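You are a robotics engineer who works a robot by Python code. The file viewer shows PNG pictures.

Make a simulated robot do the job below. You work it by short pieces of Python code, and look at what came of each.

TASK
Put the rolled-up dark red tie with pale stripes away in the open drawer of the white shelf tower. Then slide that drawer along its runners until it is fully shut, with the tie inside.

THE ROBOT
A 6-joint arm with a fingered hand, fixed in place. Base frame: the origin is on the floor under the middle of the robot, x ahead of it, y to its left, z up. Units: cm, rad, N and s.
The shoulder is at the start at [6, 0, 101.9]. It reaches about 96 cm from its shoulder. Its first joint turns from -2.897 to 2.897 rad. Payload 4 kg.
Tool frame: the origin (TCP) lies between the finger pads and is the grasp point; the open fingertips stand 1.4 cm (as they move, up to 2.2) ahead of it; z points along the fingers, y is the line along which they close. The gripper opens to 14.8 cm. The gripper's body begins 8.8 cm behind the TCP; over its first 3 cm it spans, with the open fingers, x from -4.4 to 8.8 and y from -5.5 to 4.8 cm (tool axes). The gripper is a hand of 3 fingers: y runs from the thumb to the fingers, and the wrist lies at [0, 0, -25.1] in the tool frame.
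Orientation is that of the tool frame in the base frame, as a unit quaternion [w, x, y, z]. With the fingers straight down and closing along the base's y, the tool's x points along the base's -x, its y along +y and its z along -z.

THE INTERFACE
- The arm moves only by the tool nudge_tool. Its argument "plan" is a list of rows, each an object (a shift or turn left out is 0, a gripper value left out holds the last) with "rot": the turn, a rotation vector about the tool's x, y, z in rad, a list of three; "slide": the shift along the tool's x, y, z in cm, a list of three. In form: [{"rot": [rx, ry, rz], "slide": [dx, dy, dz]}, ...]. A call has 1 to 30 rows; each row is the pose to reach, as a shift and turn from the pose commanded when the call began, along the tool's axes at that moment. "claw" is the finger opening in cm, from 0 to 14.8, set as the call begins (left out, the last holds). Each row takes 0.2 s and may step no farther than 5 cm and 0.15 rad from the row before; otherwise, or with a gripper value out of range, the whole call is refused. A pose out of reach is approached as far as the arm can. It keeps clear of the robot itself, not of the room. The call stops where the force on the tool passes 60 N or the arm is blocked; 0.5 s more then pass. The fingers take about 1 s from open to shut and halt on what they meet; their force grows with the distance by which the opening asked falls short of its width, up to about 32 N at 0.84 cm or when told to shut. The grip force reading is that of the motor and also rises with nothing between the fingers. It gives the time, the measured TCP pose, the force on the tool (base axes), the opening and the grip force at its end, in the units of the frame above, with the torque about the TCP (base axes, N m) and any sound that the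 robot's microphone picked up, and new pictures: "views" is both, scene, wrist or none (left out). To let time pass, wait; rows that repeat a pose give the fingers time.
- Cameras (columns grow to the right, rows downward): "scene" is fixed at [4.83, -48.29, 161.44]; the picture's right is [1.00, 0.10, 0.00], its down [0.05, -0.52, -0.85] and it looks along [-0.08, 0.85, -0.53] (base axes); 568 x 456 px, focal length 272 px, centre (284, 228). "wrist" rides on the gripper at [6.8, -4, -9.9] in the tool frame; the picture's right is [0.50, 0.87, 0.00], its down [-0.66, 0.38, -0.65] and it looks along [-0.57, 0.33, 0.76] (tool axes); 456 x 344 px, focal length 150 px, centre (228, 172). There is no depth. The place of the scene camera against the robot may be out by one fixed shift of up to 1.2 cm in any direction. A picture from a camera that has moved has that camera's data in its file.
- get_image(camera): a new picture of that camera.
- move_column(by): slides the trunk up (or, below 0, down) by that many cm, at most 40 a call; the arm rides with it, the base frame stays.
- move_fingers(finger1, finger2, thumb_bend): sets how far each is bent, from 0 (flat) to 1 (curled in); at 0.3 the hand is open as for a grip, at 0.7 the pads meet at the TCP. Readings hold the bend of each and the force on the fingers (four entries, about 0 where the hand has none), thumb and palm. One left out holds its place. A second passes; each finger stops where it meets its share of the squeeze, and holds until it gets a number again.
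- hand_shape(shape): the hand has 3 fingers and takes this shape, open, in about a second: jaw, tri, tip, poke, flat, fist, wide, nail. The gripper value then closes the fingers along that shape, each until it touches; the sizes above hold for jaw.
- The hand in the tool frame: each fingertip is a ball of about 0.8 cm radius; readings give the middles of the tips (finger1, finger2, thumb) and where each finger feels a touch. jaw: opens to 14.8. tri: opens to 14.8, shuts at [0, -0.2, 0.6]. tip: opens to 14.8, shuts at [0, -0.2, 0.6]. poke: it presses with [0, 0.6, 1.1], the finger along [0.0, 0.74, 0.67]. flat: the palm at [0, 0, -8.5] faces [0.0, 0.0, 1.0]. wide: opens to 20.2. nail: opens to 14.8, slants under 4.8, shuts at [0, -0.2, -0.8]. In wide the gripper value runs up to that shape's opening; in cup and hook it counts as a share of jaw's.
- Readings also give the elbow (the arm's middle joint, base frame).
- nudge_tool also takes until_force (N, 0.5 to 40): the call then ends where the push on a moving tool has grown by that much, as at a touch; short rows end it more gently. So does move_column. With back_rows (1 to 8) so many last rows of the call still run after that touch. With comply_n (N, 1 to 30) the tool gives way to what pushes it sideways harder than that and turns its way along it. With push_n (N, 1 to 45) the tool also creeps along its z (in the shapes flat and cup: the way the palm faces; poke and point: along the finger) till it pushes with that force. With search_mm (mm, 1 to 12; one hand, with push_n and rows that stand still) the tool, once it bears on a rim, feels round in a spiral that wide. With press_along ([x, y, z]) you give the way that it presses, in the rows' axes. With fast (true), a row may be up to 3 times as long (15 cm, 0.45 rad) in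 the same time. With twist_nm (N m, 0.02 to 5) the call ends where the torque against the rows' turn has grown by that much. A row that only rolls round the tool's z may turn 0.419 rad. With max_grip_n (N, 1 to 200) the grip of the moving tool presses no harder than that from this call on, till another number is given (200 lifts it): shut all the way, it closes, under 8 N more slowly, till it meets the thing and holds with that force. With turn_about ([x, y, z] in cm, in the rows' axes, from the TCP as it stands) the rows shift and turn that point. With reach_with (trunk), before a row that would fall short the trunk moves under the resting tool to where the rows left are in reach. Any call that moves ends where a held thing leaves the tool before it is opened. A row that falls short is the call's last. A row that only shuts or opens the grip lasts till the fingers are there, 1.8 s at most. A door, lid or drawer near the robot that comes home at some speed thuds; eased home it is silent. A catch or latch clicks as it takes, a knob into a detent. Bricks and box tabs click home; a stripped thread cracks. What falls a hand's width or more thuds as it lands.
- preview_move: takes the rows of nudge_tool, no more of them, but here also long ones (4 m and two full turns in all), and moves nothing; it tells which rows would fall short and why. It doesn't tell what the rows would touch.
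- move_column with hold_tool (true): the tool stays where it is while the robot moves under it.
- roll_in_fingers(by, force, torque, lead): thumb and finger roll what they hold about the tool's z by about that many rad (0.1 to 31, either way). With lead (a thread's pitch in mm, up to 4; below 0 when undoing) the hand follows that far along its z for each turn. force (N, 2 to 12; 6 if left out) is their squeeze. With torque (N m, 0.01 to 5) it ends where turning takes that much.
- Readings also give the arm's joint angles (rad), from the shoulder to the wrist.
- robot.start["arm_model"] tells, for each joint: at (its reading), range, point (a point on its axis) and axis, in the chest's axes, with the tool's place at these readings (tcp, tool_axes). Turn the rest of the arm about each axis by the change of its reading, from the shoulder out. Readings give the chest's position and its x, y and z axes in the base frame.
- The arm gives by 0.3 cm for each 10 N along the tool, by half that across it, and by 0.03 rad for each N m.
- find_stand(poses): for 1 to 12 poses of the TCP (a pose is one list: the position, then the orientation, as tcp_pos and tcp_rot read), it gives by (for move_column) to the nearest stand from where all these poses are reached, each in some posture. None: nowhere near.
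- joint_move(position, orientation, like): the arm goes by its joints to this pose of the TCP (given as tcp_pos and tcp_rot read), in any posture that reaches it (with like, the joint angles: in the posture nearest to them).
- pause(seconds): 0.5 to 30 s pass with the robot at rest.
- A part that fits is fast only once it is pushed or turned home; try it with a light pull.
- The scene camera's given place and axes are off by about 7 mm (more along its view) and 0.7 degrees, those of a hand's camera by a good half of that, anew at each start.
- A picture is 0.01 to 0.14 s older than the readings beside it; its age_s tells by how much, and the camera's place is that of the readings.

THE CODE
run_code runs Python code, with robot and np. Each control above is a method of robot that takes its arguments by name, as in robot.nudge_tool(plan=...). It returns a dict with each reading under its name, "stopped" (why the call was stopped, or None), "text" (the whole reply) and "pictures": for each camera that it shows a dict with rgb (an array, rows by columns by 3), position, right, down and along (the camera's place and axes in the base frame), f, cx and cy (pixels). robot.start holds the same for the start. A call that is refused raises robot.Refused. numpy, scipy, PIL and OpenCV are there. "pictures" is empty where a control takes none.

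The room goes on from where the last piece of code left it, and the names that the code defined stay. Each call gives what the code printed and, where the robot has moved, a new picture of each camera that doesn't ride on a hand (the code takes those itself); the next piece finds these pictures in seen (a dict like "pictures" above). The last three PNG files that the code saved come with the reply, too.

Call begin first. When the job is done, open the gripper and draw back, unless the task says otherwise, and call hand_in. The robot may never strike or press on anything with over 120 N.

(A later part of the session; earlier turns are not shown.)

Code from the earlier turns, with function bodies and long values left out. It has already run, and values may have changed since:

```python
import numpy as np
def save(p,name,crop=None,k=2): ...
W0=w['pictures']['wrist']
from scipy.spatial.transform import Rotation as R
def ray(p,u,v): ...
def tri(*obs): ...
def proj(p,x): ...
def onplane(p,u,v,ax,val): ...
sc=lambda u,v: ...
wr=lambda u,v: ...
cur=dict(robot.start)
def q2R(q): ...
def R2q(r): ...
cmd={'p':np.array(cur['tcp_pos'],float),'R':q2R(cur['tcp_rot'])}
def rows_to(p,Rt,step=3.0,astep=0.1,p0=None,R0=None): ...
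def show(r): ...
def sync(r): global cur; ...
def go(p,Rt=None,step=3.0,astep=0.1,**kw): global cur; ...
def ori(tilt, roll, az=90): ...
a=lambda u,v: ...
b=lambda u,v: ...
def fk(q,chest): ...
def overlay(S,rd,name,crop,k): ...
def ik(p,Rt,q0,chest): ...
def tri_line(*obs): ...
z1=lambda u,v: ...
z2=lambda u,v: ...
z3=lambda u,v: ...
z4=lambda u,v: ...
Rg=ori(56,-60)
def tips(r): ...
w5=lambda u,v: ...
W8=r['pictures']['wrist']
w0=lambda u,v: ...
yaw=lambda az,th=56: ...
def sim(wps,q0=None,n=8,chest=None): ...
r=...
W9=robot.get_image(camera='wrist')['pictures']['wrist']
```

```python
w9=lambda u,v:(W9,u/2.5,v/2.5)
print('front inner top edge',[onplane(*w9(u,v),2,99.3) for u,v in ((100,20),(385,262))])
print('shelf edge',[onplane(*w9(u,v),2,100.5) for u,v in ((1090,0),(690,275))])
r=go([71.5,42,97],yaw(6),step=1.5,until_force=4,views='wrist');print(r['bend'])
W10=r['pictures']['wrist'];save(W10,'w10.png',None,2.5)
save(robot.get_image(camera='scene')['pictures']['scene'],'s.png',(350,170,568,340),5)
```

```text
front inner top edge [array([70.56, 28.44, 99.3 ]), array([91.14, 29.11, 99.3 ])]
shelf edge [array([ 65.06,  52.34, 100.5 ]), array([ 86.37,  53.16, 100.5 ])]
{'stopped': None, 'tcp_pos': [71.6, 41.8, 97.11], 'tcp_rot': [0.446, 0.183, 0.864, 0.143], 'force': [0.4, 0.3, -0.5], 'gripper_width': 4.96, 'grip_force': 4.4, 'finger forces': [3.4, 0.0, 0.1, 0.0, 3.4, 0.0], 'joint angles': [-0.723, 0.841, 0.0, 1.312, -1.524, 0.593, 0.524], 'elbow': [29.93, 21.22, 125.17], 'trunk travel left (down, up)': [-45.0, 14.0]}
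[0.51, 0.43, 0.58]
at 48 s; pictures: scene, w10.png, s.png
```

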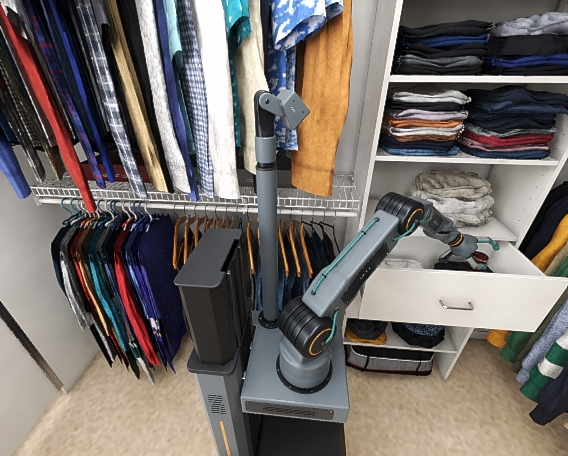

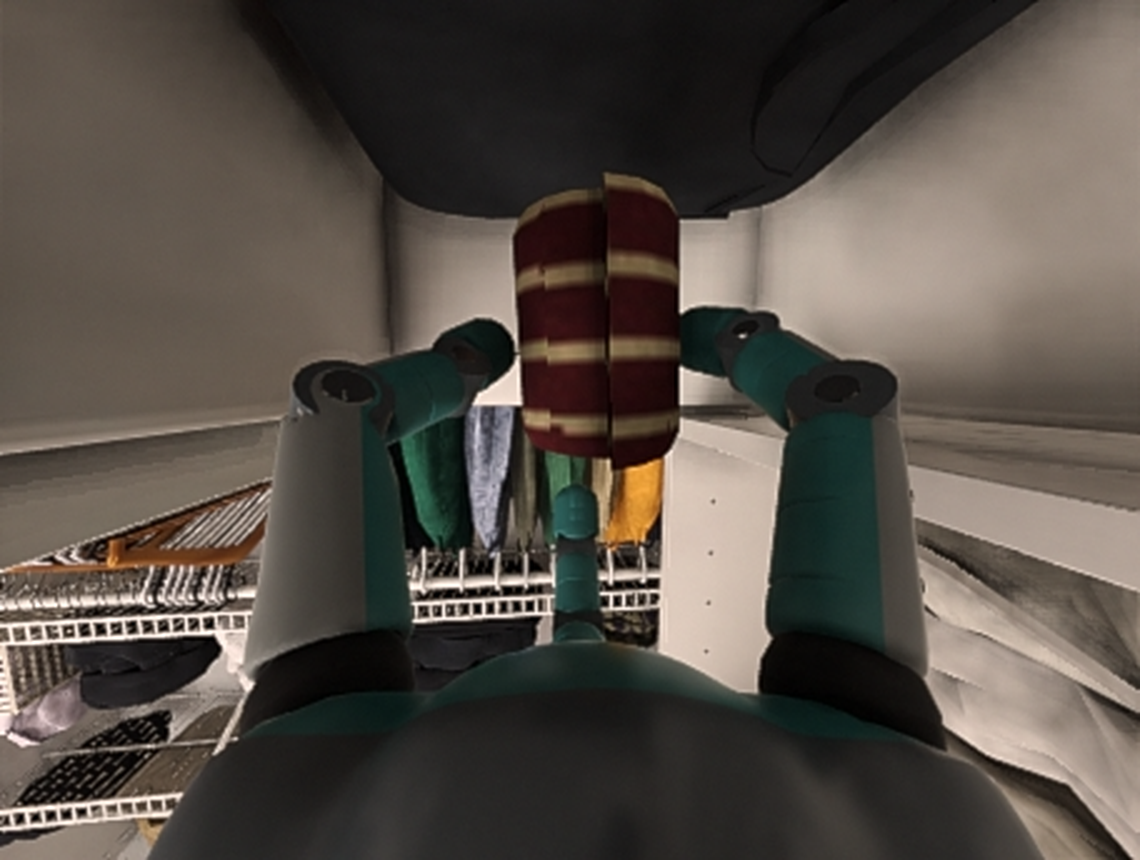

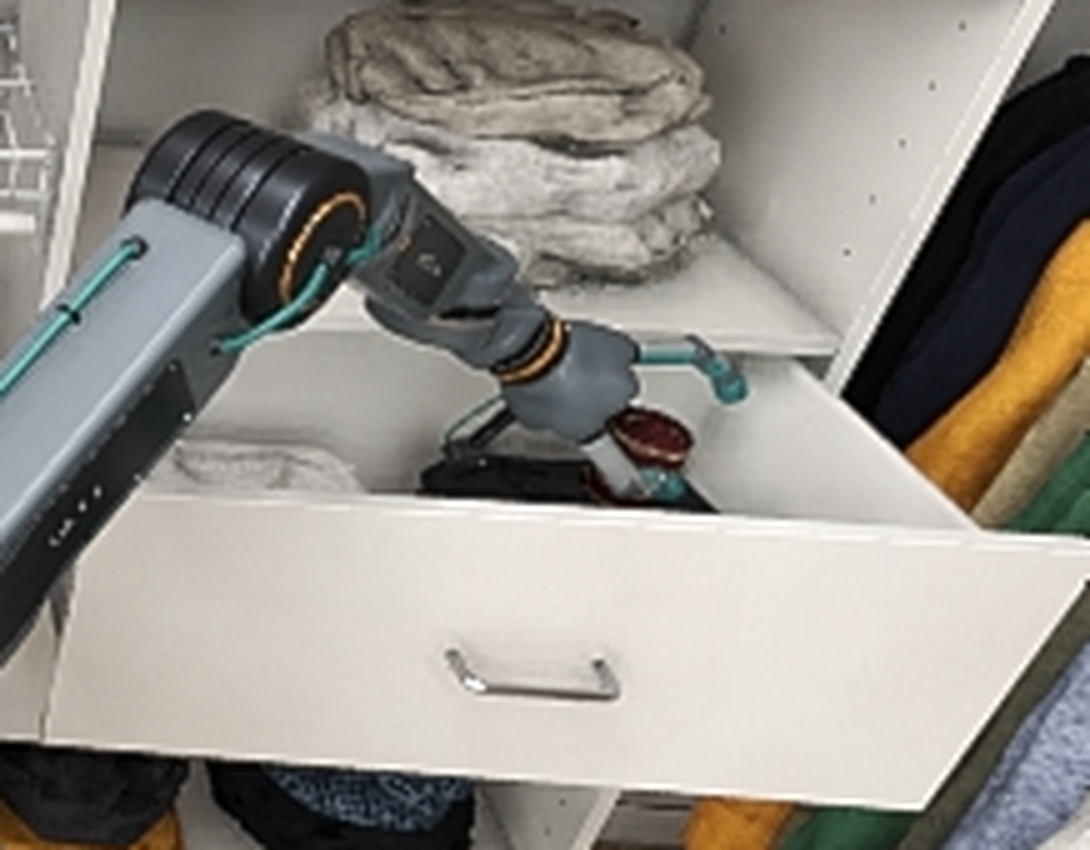

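```python
w10=lambda u,v:(W10,u/2.5,v/2.5)
print('pile far edge',tri(w9(724,20),w10(728,216)))
r=go([71.5,42,93],yaw(6),step=0.5,until_force=2.0)
if not r['stopped']:
    r=go([71.5,42,88.5],yaw(6),step=0.15,until_force=1.5)
r=robot.pause(seconds=1);print(r['text'])
W11=robot.get_image(camera='wrist')['pictures']['wrist'];save(W11,'w11.png',None,2.5)
```

```text
pile far edge (array([83.78, 53.57, 84.86]), [0.02, 0.02])
{'stopped': None, 'tcp_pos': [71.67, 41.81, 93.0], 'tcp_rot': [0.446, 0.183, 0.864, 0.144], 'force': [0.2, 0.5, 0.4], 'gripper_width': 4.96, 'grip_force': 3.4, 'finger forces': [3.5, 0.0, 0.1, 0.1, 3.4, 0.0], 'joint angles': [-0.721, 0.895, 0.0, 1.339, -1.665, 0.581, 0.689], 'elbow': [30.83, 21.79, 123.48], 'trunk travel left (down, up)': [-45.0, 14.0]}
{'stopped': "stopped in row 16: the force on the tool changed by as much as was asked; the commanded pose now lies on the row's line, as far along as the tool got", 'tcp_pos': [71.53, 41.87, 91.01], 'tcp_rot': [0.446, 0.183, 0.864, 0.144], 'force': [-0.1, 0.0, -0.2], 'gripper_width': 4.95, 'grip_force': 3.8, 'finger forces': [3.7, 0.0, 0.0, 0.1, 3.8, 0.0], 'joint angles': [-0.723, 0.925, 0.0, 1.351, -1.738, 0.581, 0.775], 'elbow': [31.04, 22.24, 122.46], 'trunk travel left (down, up)': [-45.0, 14.0]}
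clock: 54.3
tcp_pos: [71.53, 41.87, 91.01]
tcp_rot: [0.446, 0.183, 0.864, 0.144]
force: [-0.1, 0.0, -0.2]
torque: [-0.02, 0.01, 0.04]
gripper_width: 4.95
grip_force: 3.8
shape: fingers
bend: [0.52, 0.43, 0.58]
finger forces: [3.7, 0.0, 0.0, 0.1, 3.8, 0.0]
fingertips: [[3.42, 2.22, 0.72], [-5.03, 2.92, 0.61], [0.02, -3.29, 0.76]]
touch: [[3.23, 1.68, 0.69], -, [0.3, -2.68, 0.89]]
joint angles: [-0.723, 0.925, 0.0, 1.351, -1.738, 0.581, 0.775]
elbow: [31.04, 22.24, 122.46]
joints allow a turn about the tool's z of: [2.269, -3.665]
trunk travel left (down, up): [-45.0, 14.0]
chest position: [0.1, 0.24, 101.84]
chest axes: [[1.0, 0.0, -0.0006], [0.0, 1.0, -0.0013], [0.0006, 0.0013, 1.0]]
stopped in row 16: the force on the tool changed by as much as was asked; the commanded pose now lies on the row's line, as far along as the tool got
clock: 55.3
tcp_pos: [71.54, 41.87, 91.05]
tcp_rot: [0.446, 0.183, 0.864, 0.144]
force: [0.1, 0.3, 0.5]
mean force: [0.34, -0.21, 0.1]
torque: [0.0, 0.05, 0.02]
gripper_width: 4.95
grip_force: 3.7
shape: fingers
bend: [0.52, 0.43, 0.58]
finger forces: [3.7, 0.1, 0.0, 0.0, 3.7, 0.1]
fingertips: [[3.42, 2.22, 0.72], [-5.03, 2.92, 0.61], [0.02, -3.29, 0.76]]
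touch: [[3.22, 1.76, 0.77], -, [0.33, -2.69, 0.75]]
joint angles: [-0.723, 0.923, 0.0, 1.351, -1.738, 0.581, 0.775]
elbow: [31.04, 22.24, 122.46]
trunk travel left (down, up): [-45.0, 14.0]
chest position: [0.1, 0.24, 101.84]
chest axes: [[1.0, 0.0, -0.0006], [0.0, 1.0, -0.0013], [0.0006, 0.0013, 1.0]]
at 55 s; pictures: scene, w11.png
```

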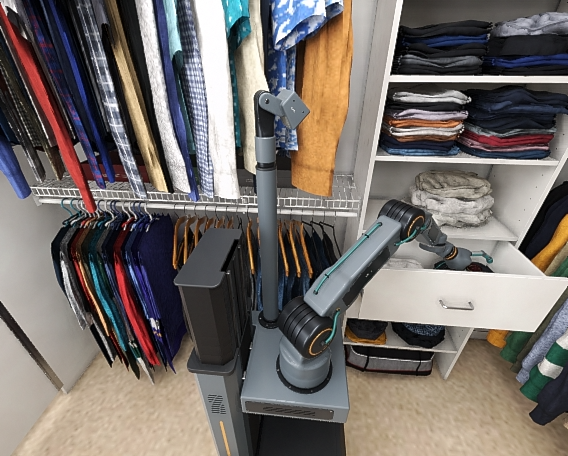

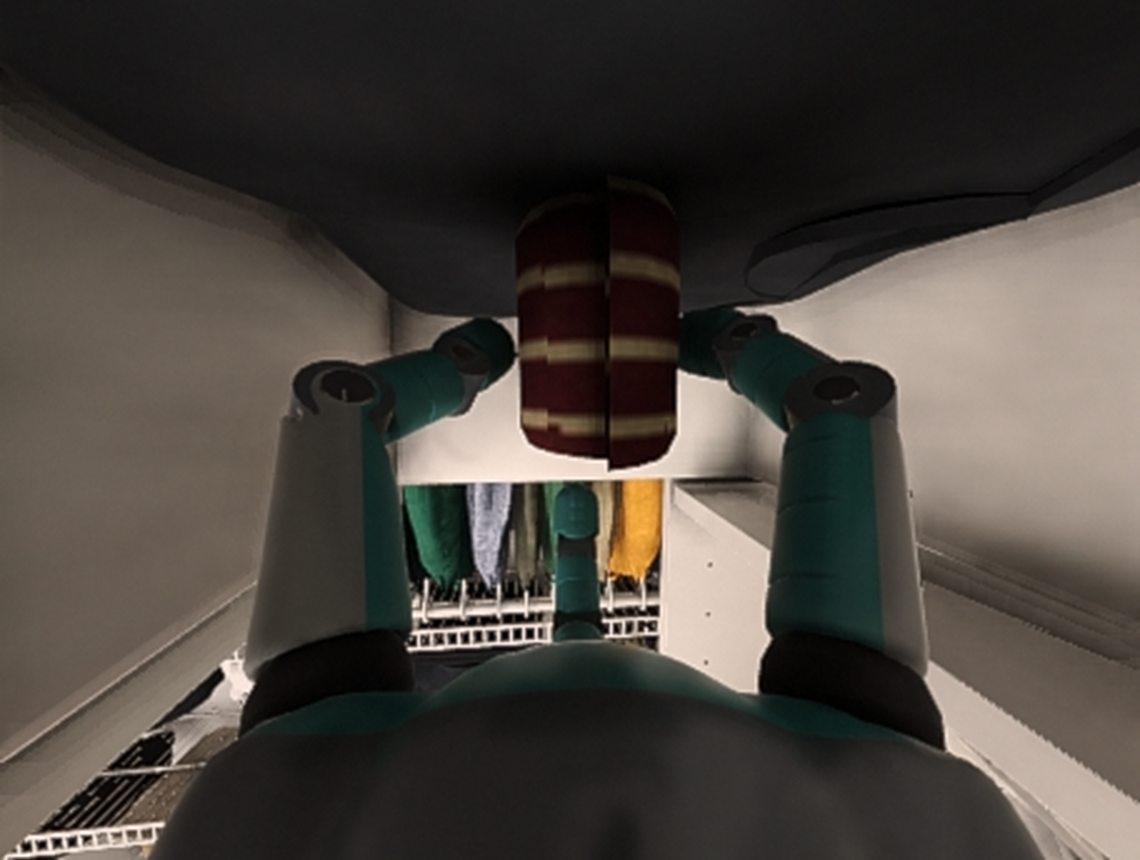

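```python
r=robot.move_fingers(finger1=0.40,thumb_bend=0.42);show(r);print(r['bend'])
W12=robot.get_image(camera='wrist')['pictures']['wrist'];save(W12,'w12.png',None,2)
if max(r['finger forces'])<0.5:
    r=go([69.5,41.7,99],yaw(6),step=1,until_force=4,views='wrist')
    W13=r['pictures']['wrist'];save(W13,'w13.png',None,2)
```

```text
{'stopped': None, 'tcp_pos': [71.54, 41.87, 91.03], 'tcp_rot': [0.446, 0.183, 0.864, 0.143], 'force': [-0.2, -0.5, 0.3], 'gripper_width': 9.18, 'grip_force': 0.0, 'finger forces': [0.0, 0.0, 0.1, 0.1, 0.1, 0.0], 'joint angles': [-0.723, 0.925, 0.0, 1.351, -1.738, 0.581, 0.775], 'elbow': [31.04, 22.24, 122.46], 'trunk travel left (down, up)': [-45.0, 14.0]}
[0.4, 0.43, 0.43]
{'stopped': None, 'tcp_pos': [69.4, 41.73, 99.01], 'tcp_rot': [0.446, 0.183, 0.864, 0.144], 'force': [0.2, 0.5, -0.6], 'gripper_width': 9.21, 'grip_force': 0.1, 'finger forces': [0.0, 0.0, 0.0, 0.0, 0.0, 0.1], 'joint angles': [-0.745, 0.775, 0.0, 1.382, -1.531, 0.613, 0.532], 'elbow': [28.22, 20.47, 127.42], 'trunk travel left (down, up)': [-45.0, 14.0]}
at 60 s; pictures: scene, w12.png, w13.png
```

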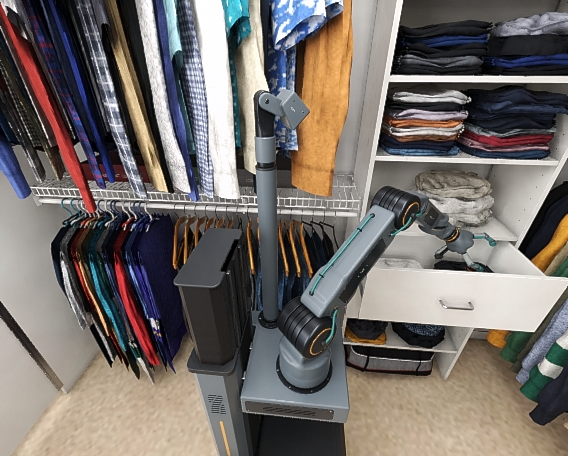

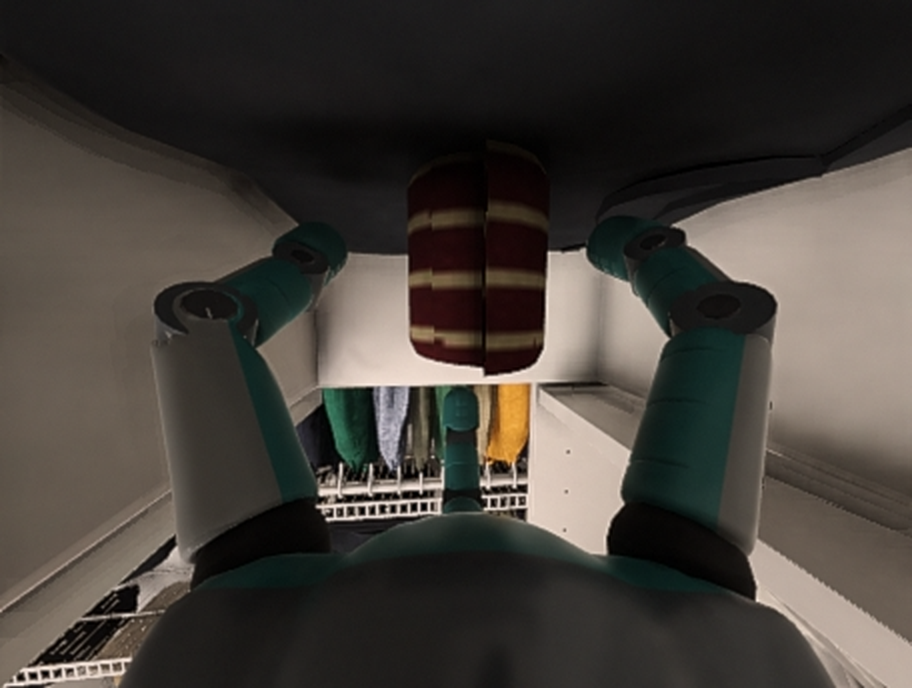

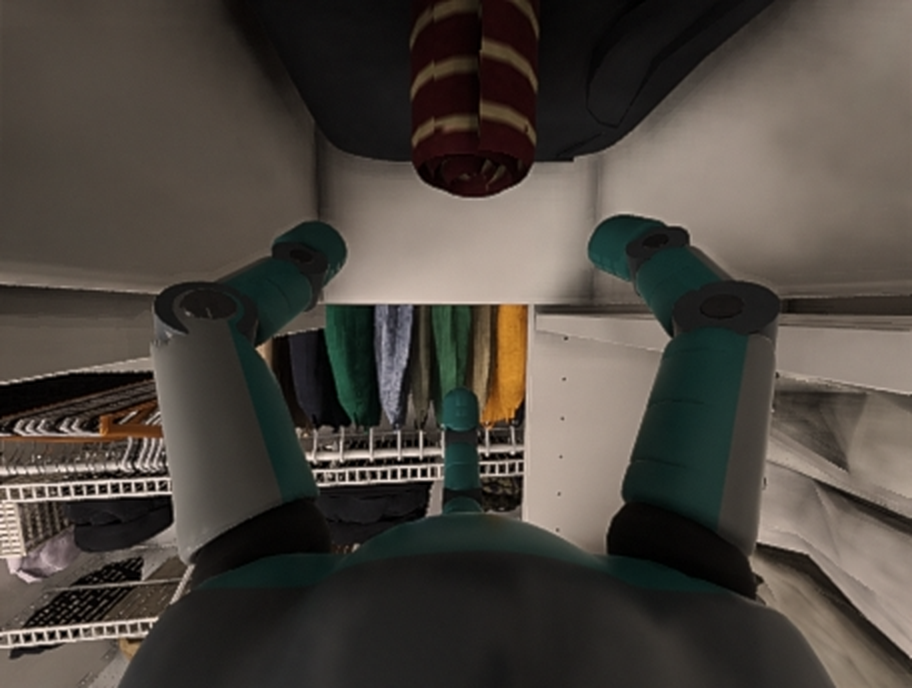

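```python
r=go([66,40,114],yaw(6),step=2.5)
def yr(az,th,roll): return R.from_euler('z',az-90,degrees=True)*ori(th,roll)
sim([([62,32,116],yr(20,25,0)),([60,20,112],yr(70,45,90)),([60,19,94],yr(85,62,120)),([60,51,94],yr(85,62,120))],n=4)
```

```text
{'stopped': None, 'tcp_pos': [65.81, 40.2, 113.94], 'tcp_rot': [0.445, 0.183, 0.865, 0.143], 'force': [-0.2, 0.0, -0.5], 'gripper_width': 9.21, 'grip_force': 0.1, 'finger forces': [0.0, 0.1, 0.0, 0.0, 0.0, 0.0], 'joint angles': [-0.768, 0.545, 0.0, 1.318, -1.169, 0.775, 0.014], 'elbow': [22.86, 16.35, 133.65], 'trunk travel left (down, up)': [-45.0, 14.0]}
[-0.73  0.53  0.    1.24 -0.94  0.91 -0.09] 0.0 tcp [ 65.   38.  114.5] elb [ 23.23  15.56 133.82] wr [ 46.48  36.52 131.34] a6 [-0.08  0.62 -0.78]
[-0.69  0.52  0.    1.15 -0.75  1.07 -0.15] 0.0 tcp [ 64.  36. 115.] elb [ 23.8   14.61 133.95] wr [ 48.1   34.5  134.33] a6 [-0.06  0.76 -0.64]
[-0.62  0.52  0.    1.08 -0.61  1.24 -0.18] 0.0 tcp [ 63.   34.  115.5] elb [ 24.65  13.48 133.96] wr [ 50.02  31.77 136.83] a6 [-0.02  0.86 -0.51]
[-0.55  0.53  0.    1.01 -0.49  1.39 -0.18] 0.0 tcp [ 62.  32. 116.] elb [ 25.61  12.11 133.94] wr [ 52.04  28.37 138.72] a6 [ 0.04  0.92 -0.39]

[-0.44  0.46  0.    1.16 -0.23  1.29 -0.14] 0.0 tcp [ 61.5  29.  115. ] elb [ 24.87   8.83 135.4 ] wr [ 53.28  22.03 137.64] a6 [ 0.09  0.97 -0.22]
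[-0.31  0.41  0.    1.3   0.03  1.22 -0.16] 0.0 tcp [ 61.  26. 114.] elb [ 24.18   5.94 136.39] wr [ 54.06  15.6  135.73] a6 [ 0.21  0.98 -0.04]
[-0.19  0.38  0.    1.44  0.29  1.19 -0.22] 0.0 tcp [ 60.5  23.  113. ] elb [ 23.68   3.45 136.98] wr [ 54.29   9.3  133.06] a6 [0.38 0.92 0.12]
[-0.07  0.36  0.    1.57  0.52  1.21 -0.31] 0.0 tcp [ 60.  20. 112.] elb [ 23.5    1.27 137.2 ] wr [ 53.94   3.34 129.73] a6 [0.57 0.79 0.23]

[-0.03  0.44  0.    1.64  0.65  1.22 -0.42] 0.0 tcp [ 60.    19.75 107.5 ] elb [ 26.07   0.69 135.83] wr [ 55.18   1.57 124.07] a6 [0.67 0.71 0.22]
[ 0.    0.53  0.    1.69  0.75  1.26 -0.52] 0.0 tcp [ 60.   19.5 103. ] elb [ 29.09  -0.   133.86] wr [ 56.3   -0.1  118.18] a6 [0.76 0.63 0.17]
[ 0.03  0.64  0.    1.71  0.82  1.32 -0.62] 0.0 tcp [60.   19.25 98.5 ] elb [ 32.38  -0.81 131.21] wr [ 57.27  -1.65 112.07] a6 [0.82 0.56 0.1 ]
[ 0.06  0.76  0.    1.71  0.87  1.39 -0.7 ] 0.0 tcp [60. 19. 94.] elb [ 35.71  -1.71 127.78] wr [ 58.07  -3.05 105.77] a6 [0.86 0.51 0.02]

[-0.09  0.76  0.    1.7   1.02  1.28 -0.63] 0.0 tcp [60. 27. 94.] elb [ 35.7    2.85 127.72] wr [ 58.07   4.95 105.77] a6 [0.84 0.53 0.07]
[-0.24  0.79  0.    1.65  1.14  1.17 -0.54] 0.0 tcp [60. 35. 94.] elb [ 35.58   7.38 126.97] wr [ 58.07  12.95 105.77] a6 [0.81 0.57 0.13]
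[-0.38  0.83  0.    1.54  1.23  1.06 -0.42] 0.0 tcp [60. 43. 94.] elb [ 35.38  11.84 125.48] wr [ 58.07  20.95 105.77] a6 [0.76 0.62 0.21]
[-0.51  0.91  0.    1.37  1.26  0.96 -0.26] 0.0 tcp [60. 51. 94.] elb [ 35.14  16.22 123.06] wr [ 58.07  28.95 105.77] a6 [0.67 0.67 0.31]
at 62 s; pictures: scene
```

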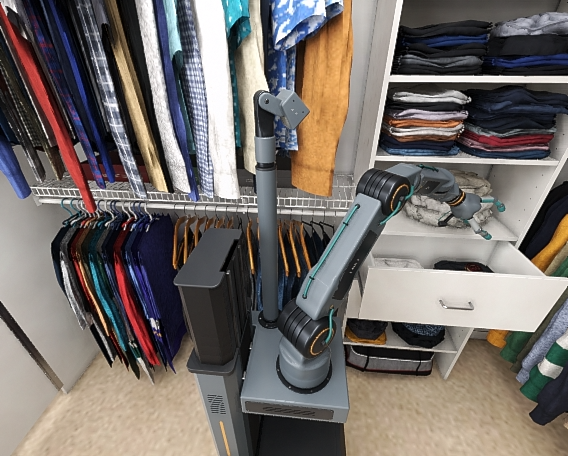

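```python
r=go([62,32,116],yr(20,25,0),step=2,astep=0.08,views='wrist')
W14=r['pictures']['wrist'];save(W14,'w14.png',None,2)
r=go([60,19,112],yr(70,45,90),step=2,astep=0.09)
r=robot.hand_shape(shape='fist');print(r['fingertips'])
r=go([60,17,95],yr(85,62,120),step=2,astep=0.08,until_force=6,views='wrist')
W15=r['pictures']['wrist'];save(W15,'w15.png',None,2)
save(robot.get_image(camera='scene')['pictures']['scene'],'s.png',(350,190,568,360),5)
```

```text
{'stopped': None, 'tcp_pos': [61.92, 32.08, 116.08], 'tcp_rot': [0.127, 0.56, 0.8, 0.176], 'force': [-0.7, 0.8, -0.7], 'gripper_width': 9.21, 'grip_force': 0.1, 'finger forces': [0.0, 0.0, 0.1, 0.1, 0.0, 0.1], 'joint angles': [-0.555, 0.525, 0.0, 1.007, -0.499, 1.396, -0.173], 'elbow': [25.65, 12.3, 134.16], 'trunk travel left (down, up)': [-45.0, 14.0]}
{'stopped': None, 'tcp_pos': [59.86, 19.02, 112.1], 'tcp_rot': [-0.217, 0.756, 0.532, 0.315], 'force': [0.6, 1.0, 0.9], 'gripper_width': 9.21, 'grip_force': 0.1, 'finger forces': [0.1, 0.1, 0.0, 0.0, 0.0, 0.0], 'joint angles': [-0.049, 0.356, 0.0, 1.576, 0.52, 1.216, -0.332], 'elbow': [23.16, 0.77, 137.55], 'trunk travel left (down, up)': [-45.0, 14.0]}
[[-1.33, -0.97, -1.67], [1.44, -2.25, -3.68], [-0.05, 3.28, -3.51]]
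{'stopped': None, 'tcp_pos': [59.82, 16.89, 94.95], 'tcp_rot': [-0.434, 0.759, 0.397, 0.278], 'force': [0.5, 0.3, 1.0], 'gripper_width': 0.0, 'grip_force': 0.0, 'finger forces': [0.0, 0.0, 0.0, 0.1, 0.0, 0.0], 'joint angles': [0.099, 0.738, 0.0, 1.705, 0.824, 1.433, -0.707], 'elbow': [35.0, -2.89, 128.16], 'trunk travel left (down, up)': [-45.0, 14.0]}
at 78 s; pictures: scene, w14.png, w15.png, s.png
```

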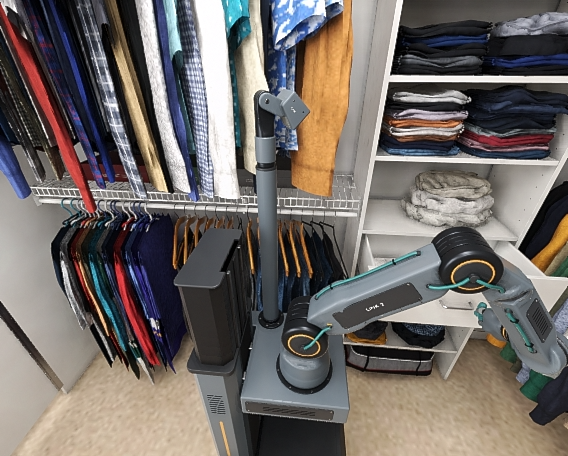

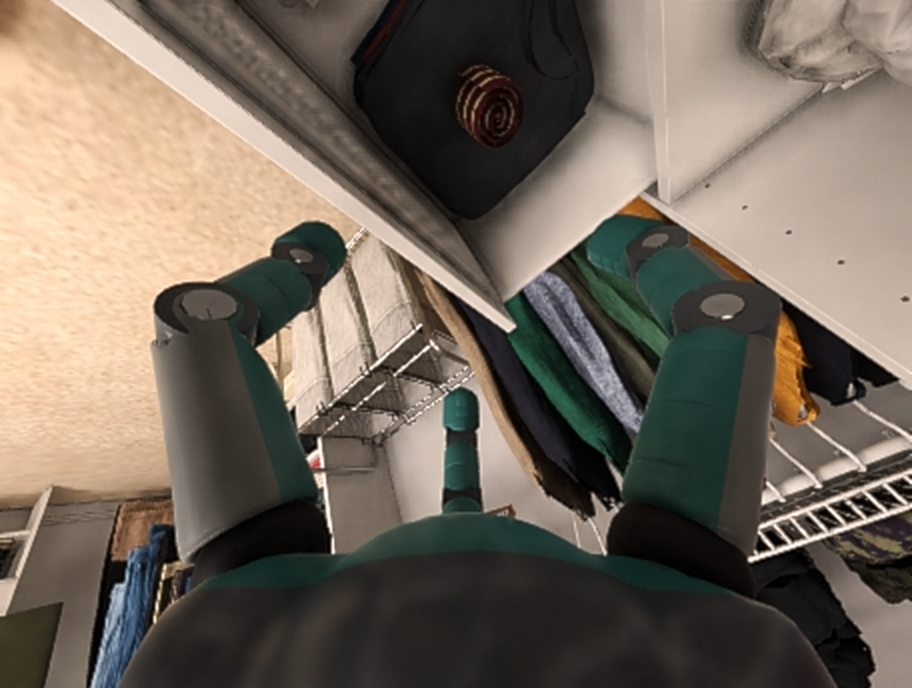

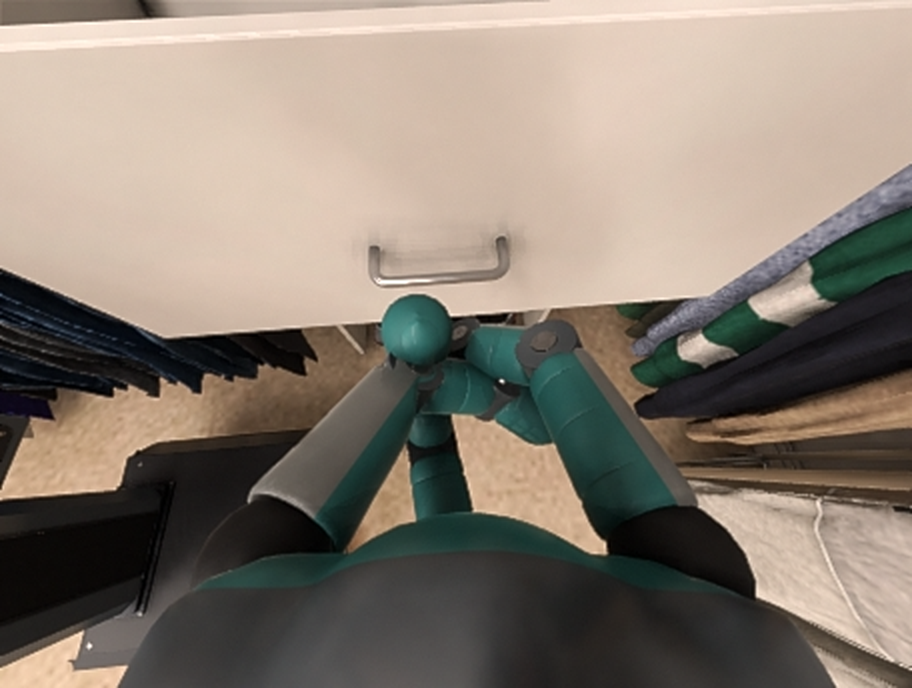

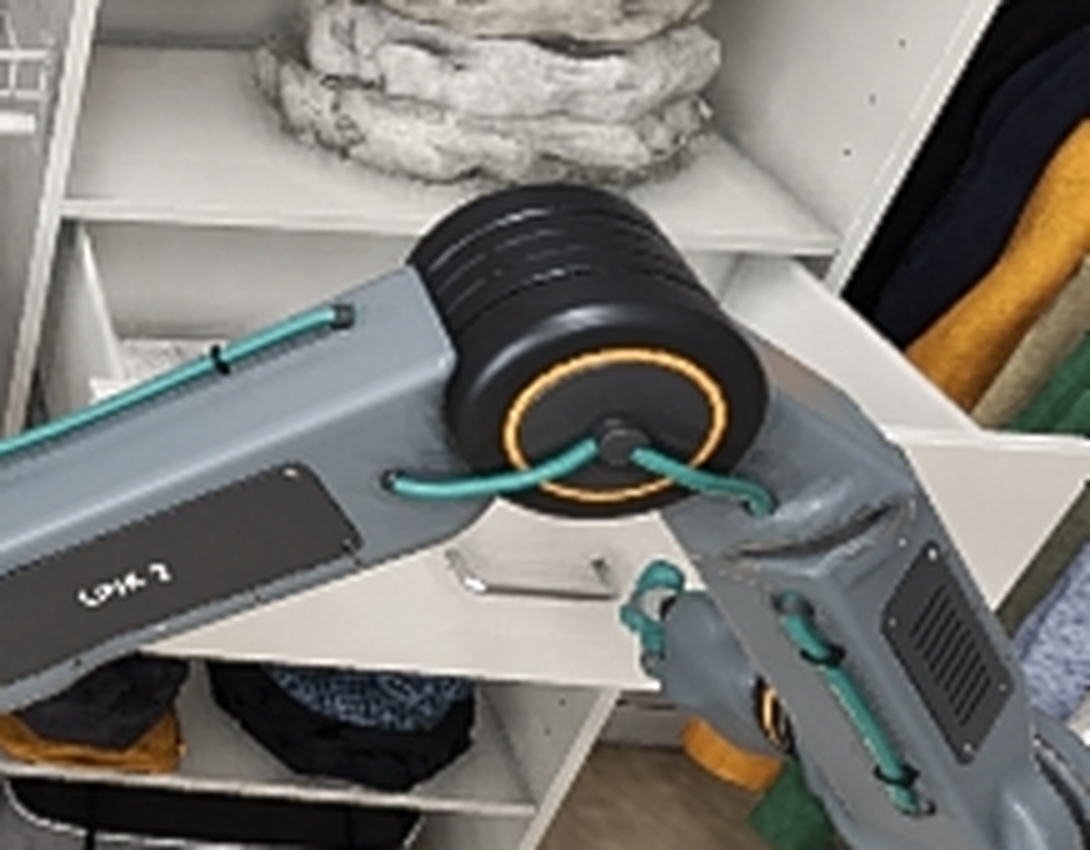

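```python
w15=lambda u,v:(W15,u/2,v/2)
print('handle',tri(w15(375,249),sc(441,845)),tri(w15(502,240),sc(560,852)))
print('bottom corners',tri(w15(163,337),sc(117,912)),tri(w15(706,296),sc(812,965)))
Rp=yr(85,62,120)
r=go([60,22,93.5],Rp,step=1,until_force=4)
if not r['stopped']:
    r=go([60,30,93.5],Rp,step=0.3,until_force=3,views='wrist')
    print(r.get('touch'));W16=r['pictures']['wrist'];save(W16,'w16.png',None,2)
```

```text
handle (array([54.44, 27.68, 86.88]), [0.51, 0.51]) (array([64.6 , 27.65, 87.04]), [0.49, 0.49])
bottom corners (array([27.24, 27.68, 74.48]), [0.39, 0.39]) (array([93.62, 29.15, 72.46]), [0.1, 0.1])
{'stopped': None, 'tcp_pos': [59.95, 21.91, 93.48], 'tcp_rot': [-0.434, 0.759, 0.398, 0.277], 'force': [-0.6, -0.4, 0.1], 'gripper_width': 0.0, 'grip_force': 0.1, 'finger forces': [0.1, 0.0, 0.1, 0.1, 0.1, 0.1], 'joint angles': [0.002, 0.763, 0.0, 1.719, 0.939, 1.346, -0.695], 'elbow': [35.68, -0.29, 127.42], 'trunk travel left (down, up)': [-45.0, 14.0]}
{'stopped': "stopped in row 24: the force on the tool changed by as much as was asked; the commanded pose now lies on the row's line, as far along as the tool got", 'tcp_pos': [59.83, 28.19, 93.4], 'tcp_rot': [-0.435, 0.759, 0.397, 0.277], 'force': [1.0, 0.3, 0.3], 'gripper_width': 0.0, 'grip_force': 0.1, 'finger forces': [0.0, 0.0, 0.1, 0.0, 0.0, 0.0], 'joint angles': [-0.119, 0.77, 0.0, 1.703, 1.051, 1.26, -0.637], 'elbow': [35.64, 3.38, 127.24], 'trunk travel left (down, up)': [-45.0, 14.0]}
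clock: 85.8
tcp_pos: [59.83, 28.19, 93.4]
tcp_rot: [-0.435, 0.759, 0.397, 0.277]
force: [1.0, 0.3, 0.3]
torque: [-0.02, 0.01, 0.01]
gripper_width: 0.0
grip_force: 0.1
shape: fist
bend: [0.87, 0.97, 1.0]
finger forces: [0.0, 0.0, 0.1, 0.0, 0.0, 0.0]
fingertips: [[-1.57, -1.06, -1.87], [1.47, -2.33, -3.86], [-0.01, 3.33, -3.8]]
joint angles: [-0.119, 0.77, 0.0, 1.703, 1.051, 1.26, -0.637]
elbow: [35.64, 3.38, 127.24]
joints allow a turn about the tool's z of: [3.665, -2.269]
trunk travel left (down, up): [-45.0, 14.0]
chest position: [0.17, 0.09, 101.8]
chest axes: [[1.0, 0.0001, -0.0007], [-0.0001, 1.0, -0.0006], [0.0007, 0.0006, 1.0]]
stopped in row 24: the force on the tool changed by as much as was asked; the commanded pose now lies on the row's line, as far along as the tool got
None
at 86 s; pictures: scene, w16.png
```

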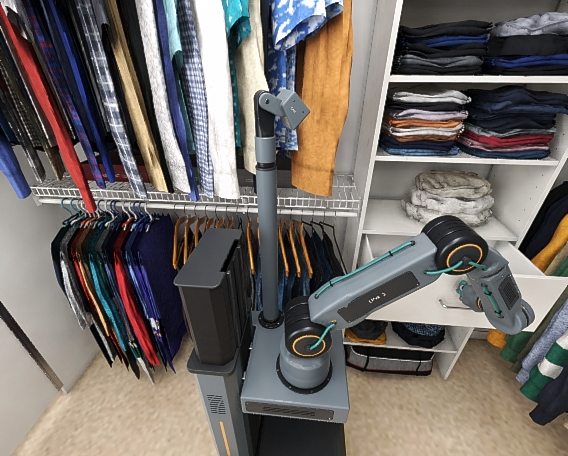

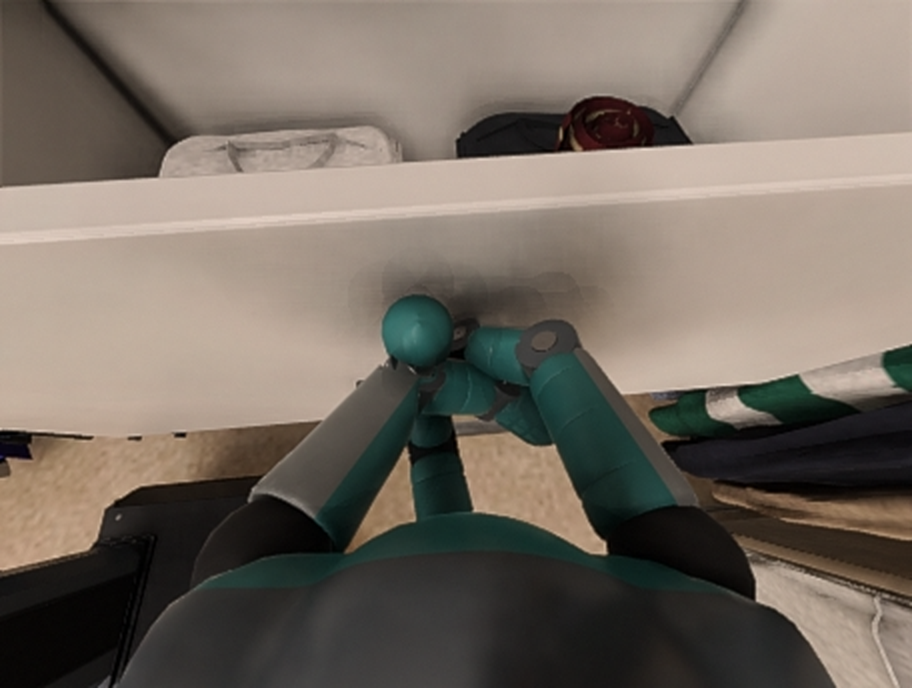

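```python
r=go([60,38,93.5],Rp,step=0.35,until_force=18,views='wrist');print(r.get('touch'))
W17=r['pictures']['wrist'];save(W17,'w17.png',None,2)
if not r['stopped']:
    r=go([60,47,93.5],Rp,step=0.32,until_force=18,views='wrist');print(r['text'])
    W18=r['pictures']['wrist'];save(W18,'w18.png',None,2)
```

```text
{'stopped': None, 'tcp_pos': [60.07, 38.01, 93.55], 'tcp_rot': [-0.433, 0.761, 0.395, 0.279], 'force': [-0.6, -2.5, 0.9], 'gripper_width': 0.0, 'grip_force': 0.1, 'finger forces': [0.0, 0.0, 0.1, 0.0, 0.0, 0.0], 'joint angles': [-0.297, 0.805, 0.0, 1.616, 1.197, 1.122, -0.517], 'elbow': [35.5, 9.0, 126.41], 'trunk travel left (down, up)': [-45.0, 14.0]}
None
{'stopped': None, 'tcp_pos': [60.13, 46.96, 93.46], 'tcp_rot': [-0.433, 0.761, 0.394, 0.279], 'force': [-1.2, -2.5, 0.0], 'gripper_width': 0.0, 'grip_force': 0.0, 'finger forces': [0.1, 0.1, 0.0, 0.0, 0.0, 0.0], 'joint angles': [-0.447, 0.874, 0.0, 1.459, 1.271, 1.002, -0.36], 'elbow': [35.24, 13.82, 124.12], 'trunk travel left (down, up)': [-45.0, 14.0]}
clock: 98.7
tcp_pos: [60.13, 46.96, 93.46]
tcp_rot: [-0.433, 0.761, 0.394, 0.279]
force: [-1.2, -2.5, 0.0]
torque: [0.03, 0.0, -0.04]
gripper_width: 0.0
grip_force: 0.0
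shape: fist
bend: [0.87, 0.97, 1.0]
finger forces: [0.1, 0.1, 0.0, 0.0, 0.0, 0.0]
fingertips: [[-1.48, -1.06, -2.02], [1.52, -2.3, -3.93], [-0.01, 3.28, -3.95]]
joint angles: [-0.447, 0.874, 0.0, 1.459, 1.271, 1.002, -0.36]
elbow: [35.24, 13.82, 124.12]
joints allow a turn about the tool's z of: [3.316, -2.618]
trunk travel left (down, up): [-45.0, 14.0]
chest position: [0.16, 0.11, 101.8]
chest axes: [[1.0, 0.0, -0.0006], [0.0, 1.0, -0.0007], [0.0006, 0.0007, 1.0]]
at 99 s; pictures: scene, w17.png, w18.png
```

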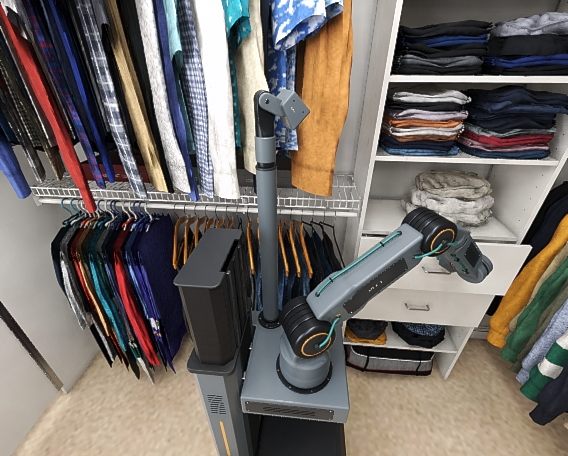

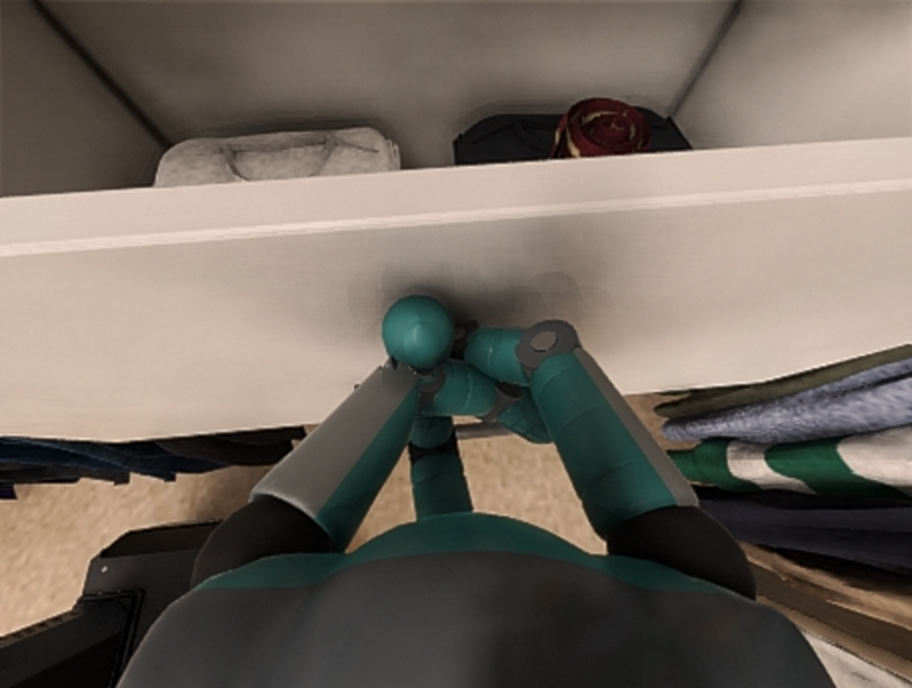

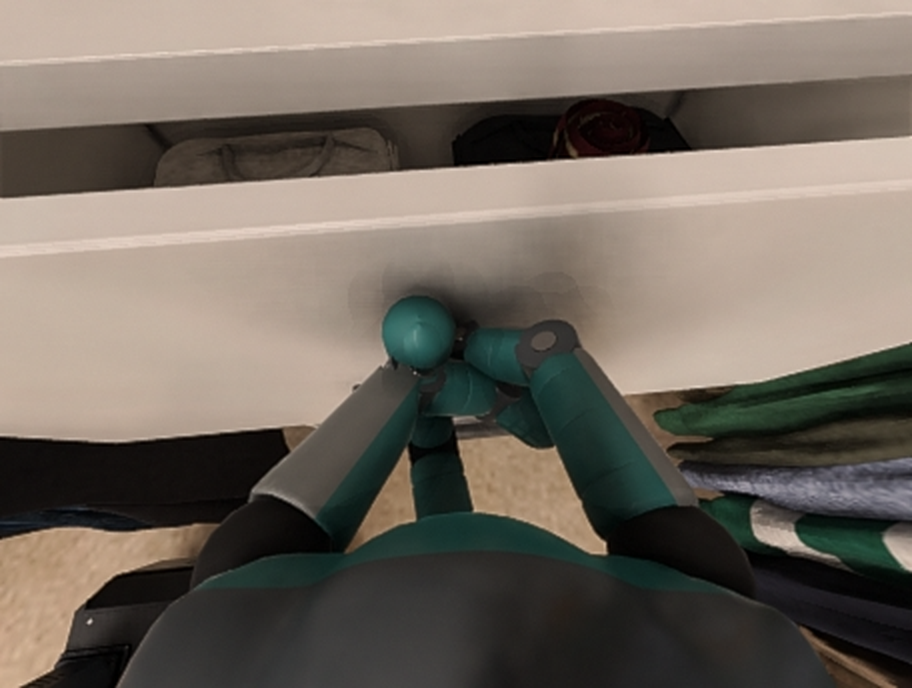

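```python
r=go([60,52.5,93.5],Rp,step=0.19,until_force=9,views='wrist');print(r['text'])
W19=r['pictures']['wrist'];save(W19,'w19.png',None,2)
```

```text
{'stopped': "stopped in row 27: the force on the tool changed by as much as was asked; the commanded pose now lies on the row's line, as far along as the tool got", 'tcp_pos': [60.22, 51.32, 93.53], 'tcp_rot': [-0.433, 0.761, 0.394, 0.279], 'force': [0.2, -5.5, 0.8], 'gripper_width': 0.0, 'grip_force': 0.0, 'finger forces': [0.1, 0.0, 0.0, 0.1, 0.0, 0.1], 'joint angles': [-0.511, 0.918, 0.0, 1.358, 1.279, 0.948, -0.265], 'elbow': [35.04, 16.32, 122.56], 'trunk travel left (down, up)': [-45.0, 14.0]}
clock: 104.5
tcp_pos: [60.22, 51.32, 93.53]
tcp_rot: [-0.433, 0.761, 0.394, 0.279]
force: [0.2, -5.5, 0.8]
torque: [0.04, 0.0, 0.0]
gripper_width: 0.0
grip_force: 0.0
shape: fist
bend: [0.88, 0.97, 1.0]
finger forces: [0.1, 0.0, 0.0, 0.1, 0.0, 0.1]
fingertips: [[-1.5, -1.06, -1.97], [1.52, -2.3, -3.93], [0.01, 3.38, -3.91]]
joint angles: [-0.511, 0.918, 0.0, 1.358, 1.279, 0.948, -0.265]
elbow: [35.04, 16.32, 122.56]
joints allow a turn about the tool's z of: [3.142, -2.618]
trunk travel left (down, up): [-45.0, 14.0]
chest position: [0.18, 0.11, 101.8]
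chest axes: [[1.0, 0.0002, -0.0007], [-0.0002, 1.0, -0.0007], [0.0007, 0.0007, 1.0]]
heard: thud
stopped in row 27: the force on the tool changed by as much as was asked; the commanded pose now lies on the row's line, as far along as the tool got
clock: 104.5
tcp_pos: [60.22, 51.32, 93.53]
tcp_rot: [-0.433, 0.761, 0.394, 0.279]
force: [0.2, -5.5, 0.8]
torque: [0.04, 0.0, 0.0]
gripper_width: 0.0
grip_force: 0.0
shape: fist
bend: [0.88, 0.97, 1.0]
finger forces: [0.1, 0.0, 0.0, 0.1, 0.0, 0.1]
fingertips: [[-1.5, -1.06, -1.97], [1.52, -2.3, -3.93], [0.01, 3.38, -3.91]]
joint angles: [-0.511, 0.918, 0.0, 1.358, 1.279, 0.948, -0.265]
elbow: [35.04, 16.32, 122.56]
joints allow a turn about the tool's z of: [3.142, -2.618]
trunk travel left (down, up): [-45.0, 14.0]
chest position: [0.18, 0.11, 101.8]
chest axes: [[1.0, 0.0002, -0.0007], [-0.0002, 1.0, -0.0007], [0.0007, 0.0007, 1.0]]
heard: thud
stopped in row 27: the force on the tool changed by as much as was asked; the commanded pose now lies on the row's line, as far along as the tool got
at 105 s; pictures: scene, w19.png
```

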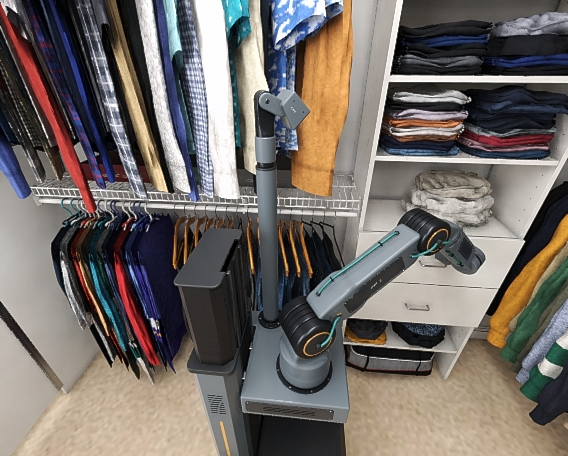

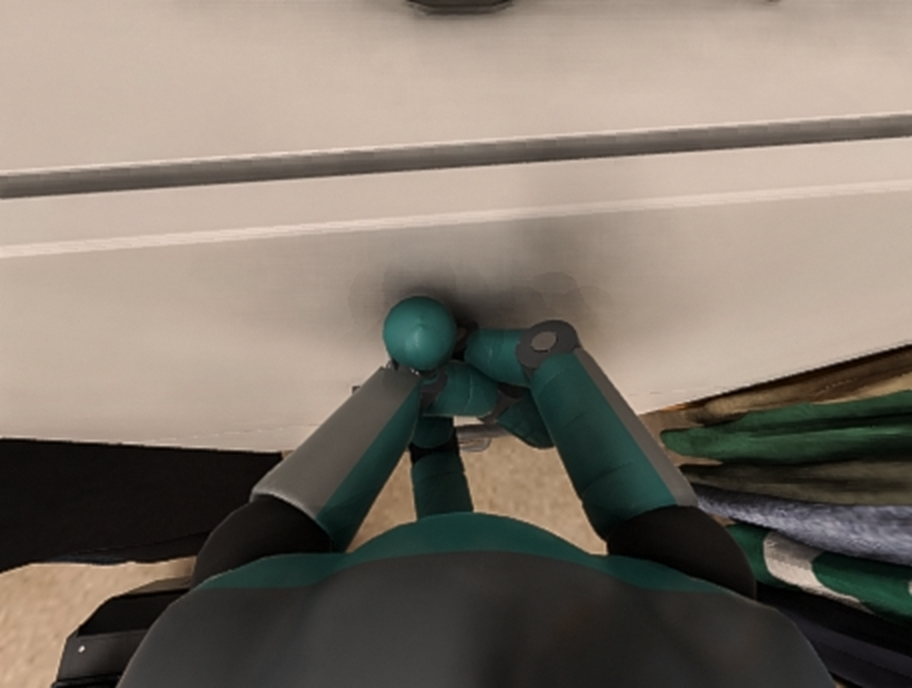

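```python
r=go([60.2,52.3,93.5],Rp,step=0.06,until_force=8);print('heard' in r['text'])
r=go([60,40,97],Rp,step=1.5)
r=robot.hand_shape(shape='jaw')
r=go([50,33,108],yr(80,35,60),step=2,astep=0.08,claw=14.8,views='wrist')
W20=r['pictures']['wrist'];save(W20,'w20.png',None,2.5)
r=go([34,36,118],yr(90,10,0),step=2,astep=0.08,views='wrist')
r=robot.pause(seconds=2)
W21=robot.get_image(camera='wrist')['pictures']['wrist'];save(W21,'w21.png',None,2.5)
S2=robot.get_image(camera='scene')['pictures']['scene'];save(S2,'s.png',(330,140,568,390),4)
```

```text
{'stopped': "stopped in row 10: the force on the tool changed by as much as was asked; the commanded pose now lies on the row's line, as far along as the tool got", 'tcp_pos': [60.21, 51.34, 93.54], 'tcp_rot': [-0.433, 0.761, 0.394, 0.279], 'force': [1.3, -4.9, 1.0], 'gripper_width': 0.0, 'grip_force': 0.0, 'finger forces': [0.1, 0.0, 0.0, 0.0, 0.0, 0.0], 'joint angles': [-0.511, 0.918, 0.0, 1.358, 1.279, 0.949, -0.265], 'elbow': [35.04, 16.32, 122.56], 'trunk travel left (down, up)': [-45.0, 14.0]}
clock: 107.0
tcp_pos: [60.21, 51.34, 93.54]
tcp_rot: [-0.433, 0.761, 0.394, 0.279]
force: [1.3, -4.9, 1.0]
torque: [0.03, 0.0, 0.0]
gripper_width: 0.0
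grip_force: 0.0
shape: fist
bend: [0.88, 0.98, 1.0]
finger forces: [0.1, 0.0, 0.0, 0.0, 0.0, 0.0]
fingertips: [[-1.5, -1.06, -1.97], [1.64, -2.27, -3.89], [-0.1, 3.33, -3.78]]
joint angles: [-0.511, 0.918, 0.0, 1.358, 1.279, 0.949, -0.265]
elbow: [35.04, 16.32, 122.56]
joints allow a turn about the tool's z of: [3.142, -2.618]
trunk travel left (down, up): [-45.0, 14.0]
chest position: [0.18, 0.12, 101.8]
chest axes: [[1.0, 0.0004, -0.0008], [-0.0004, 1.0, -0.0007], [0.0008, 0.0007, 1.0]]
stopped in row 10: the force on the tool changed by as much as was asked; the commanded pose now lies on the row's line, as far along as the tool got
False
{'stopped': None, 'tcp_pos': [59.79, 40.16, 96.99], 'tcp_rot': [-0.434, 0.76, 0.396, 0.278], 'force': [0.4, 0.3, -0.3], 'gripper_width': 0.0, 'grip_force': 0.1, 'finger forces': [0.1, 0.1, 0.0, 0.1, 0.0, 0.0], 'joint angles': [-0.335, 0.761, 0.0, 1.574, 1.162, 1.108, -0.403], 'elbow': [34.04, 9.81, 127.8], 'trunk travel left (down, up)': [-45.0, 14.0]}
{'stopped': None, 'tcp_pos': [49.93, 33.04, 108.1], 'tcp_rot': [-0.128, 0.546, 0.783, 0.27], 'force': [0.1, -1.1, 0.8], 'gripper_width': 14.79, 'grip_force': 0.0, 'finger forces': [0.1, 0.0, 0.1, 0.0, 0.0, 0.0], 'joint angles': [-0.426, 0.311, 0.0, 1.679, 0.372, 1.045, -0.56], 'elbow': [20.3, 6.64, 138.32], 'trunk travel left (down, up)': [-45.0, 14.0]}
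{'stopped': None, 'tcp_pos': [33.79, 36.09, 118.12], 'tcp_rot': [-0.002, -0.003, 0.996, 0.086], 'force': [0.5, 0.2, -0.1], 'gripper_width': 14.79, 'grip_force': 0.0, 'finger forces': [0.0, 0.0, 0.1, 0.0, 0.1, 0.0], 'joint angles': [-0.846, 0.187, 0.0, 1.405, -0.403, 1.709, -1.262], 'elbow': [13.59, 8.23, 139.75], 'trunk travel left (down, up)': [-45.0, 14.0]}
at 119 s; pictures: scene, w20.png, w21.png, s.png
```

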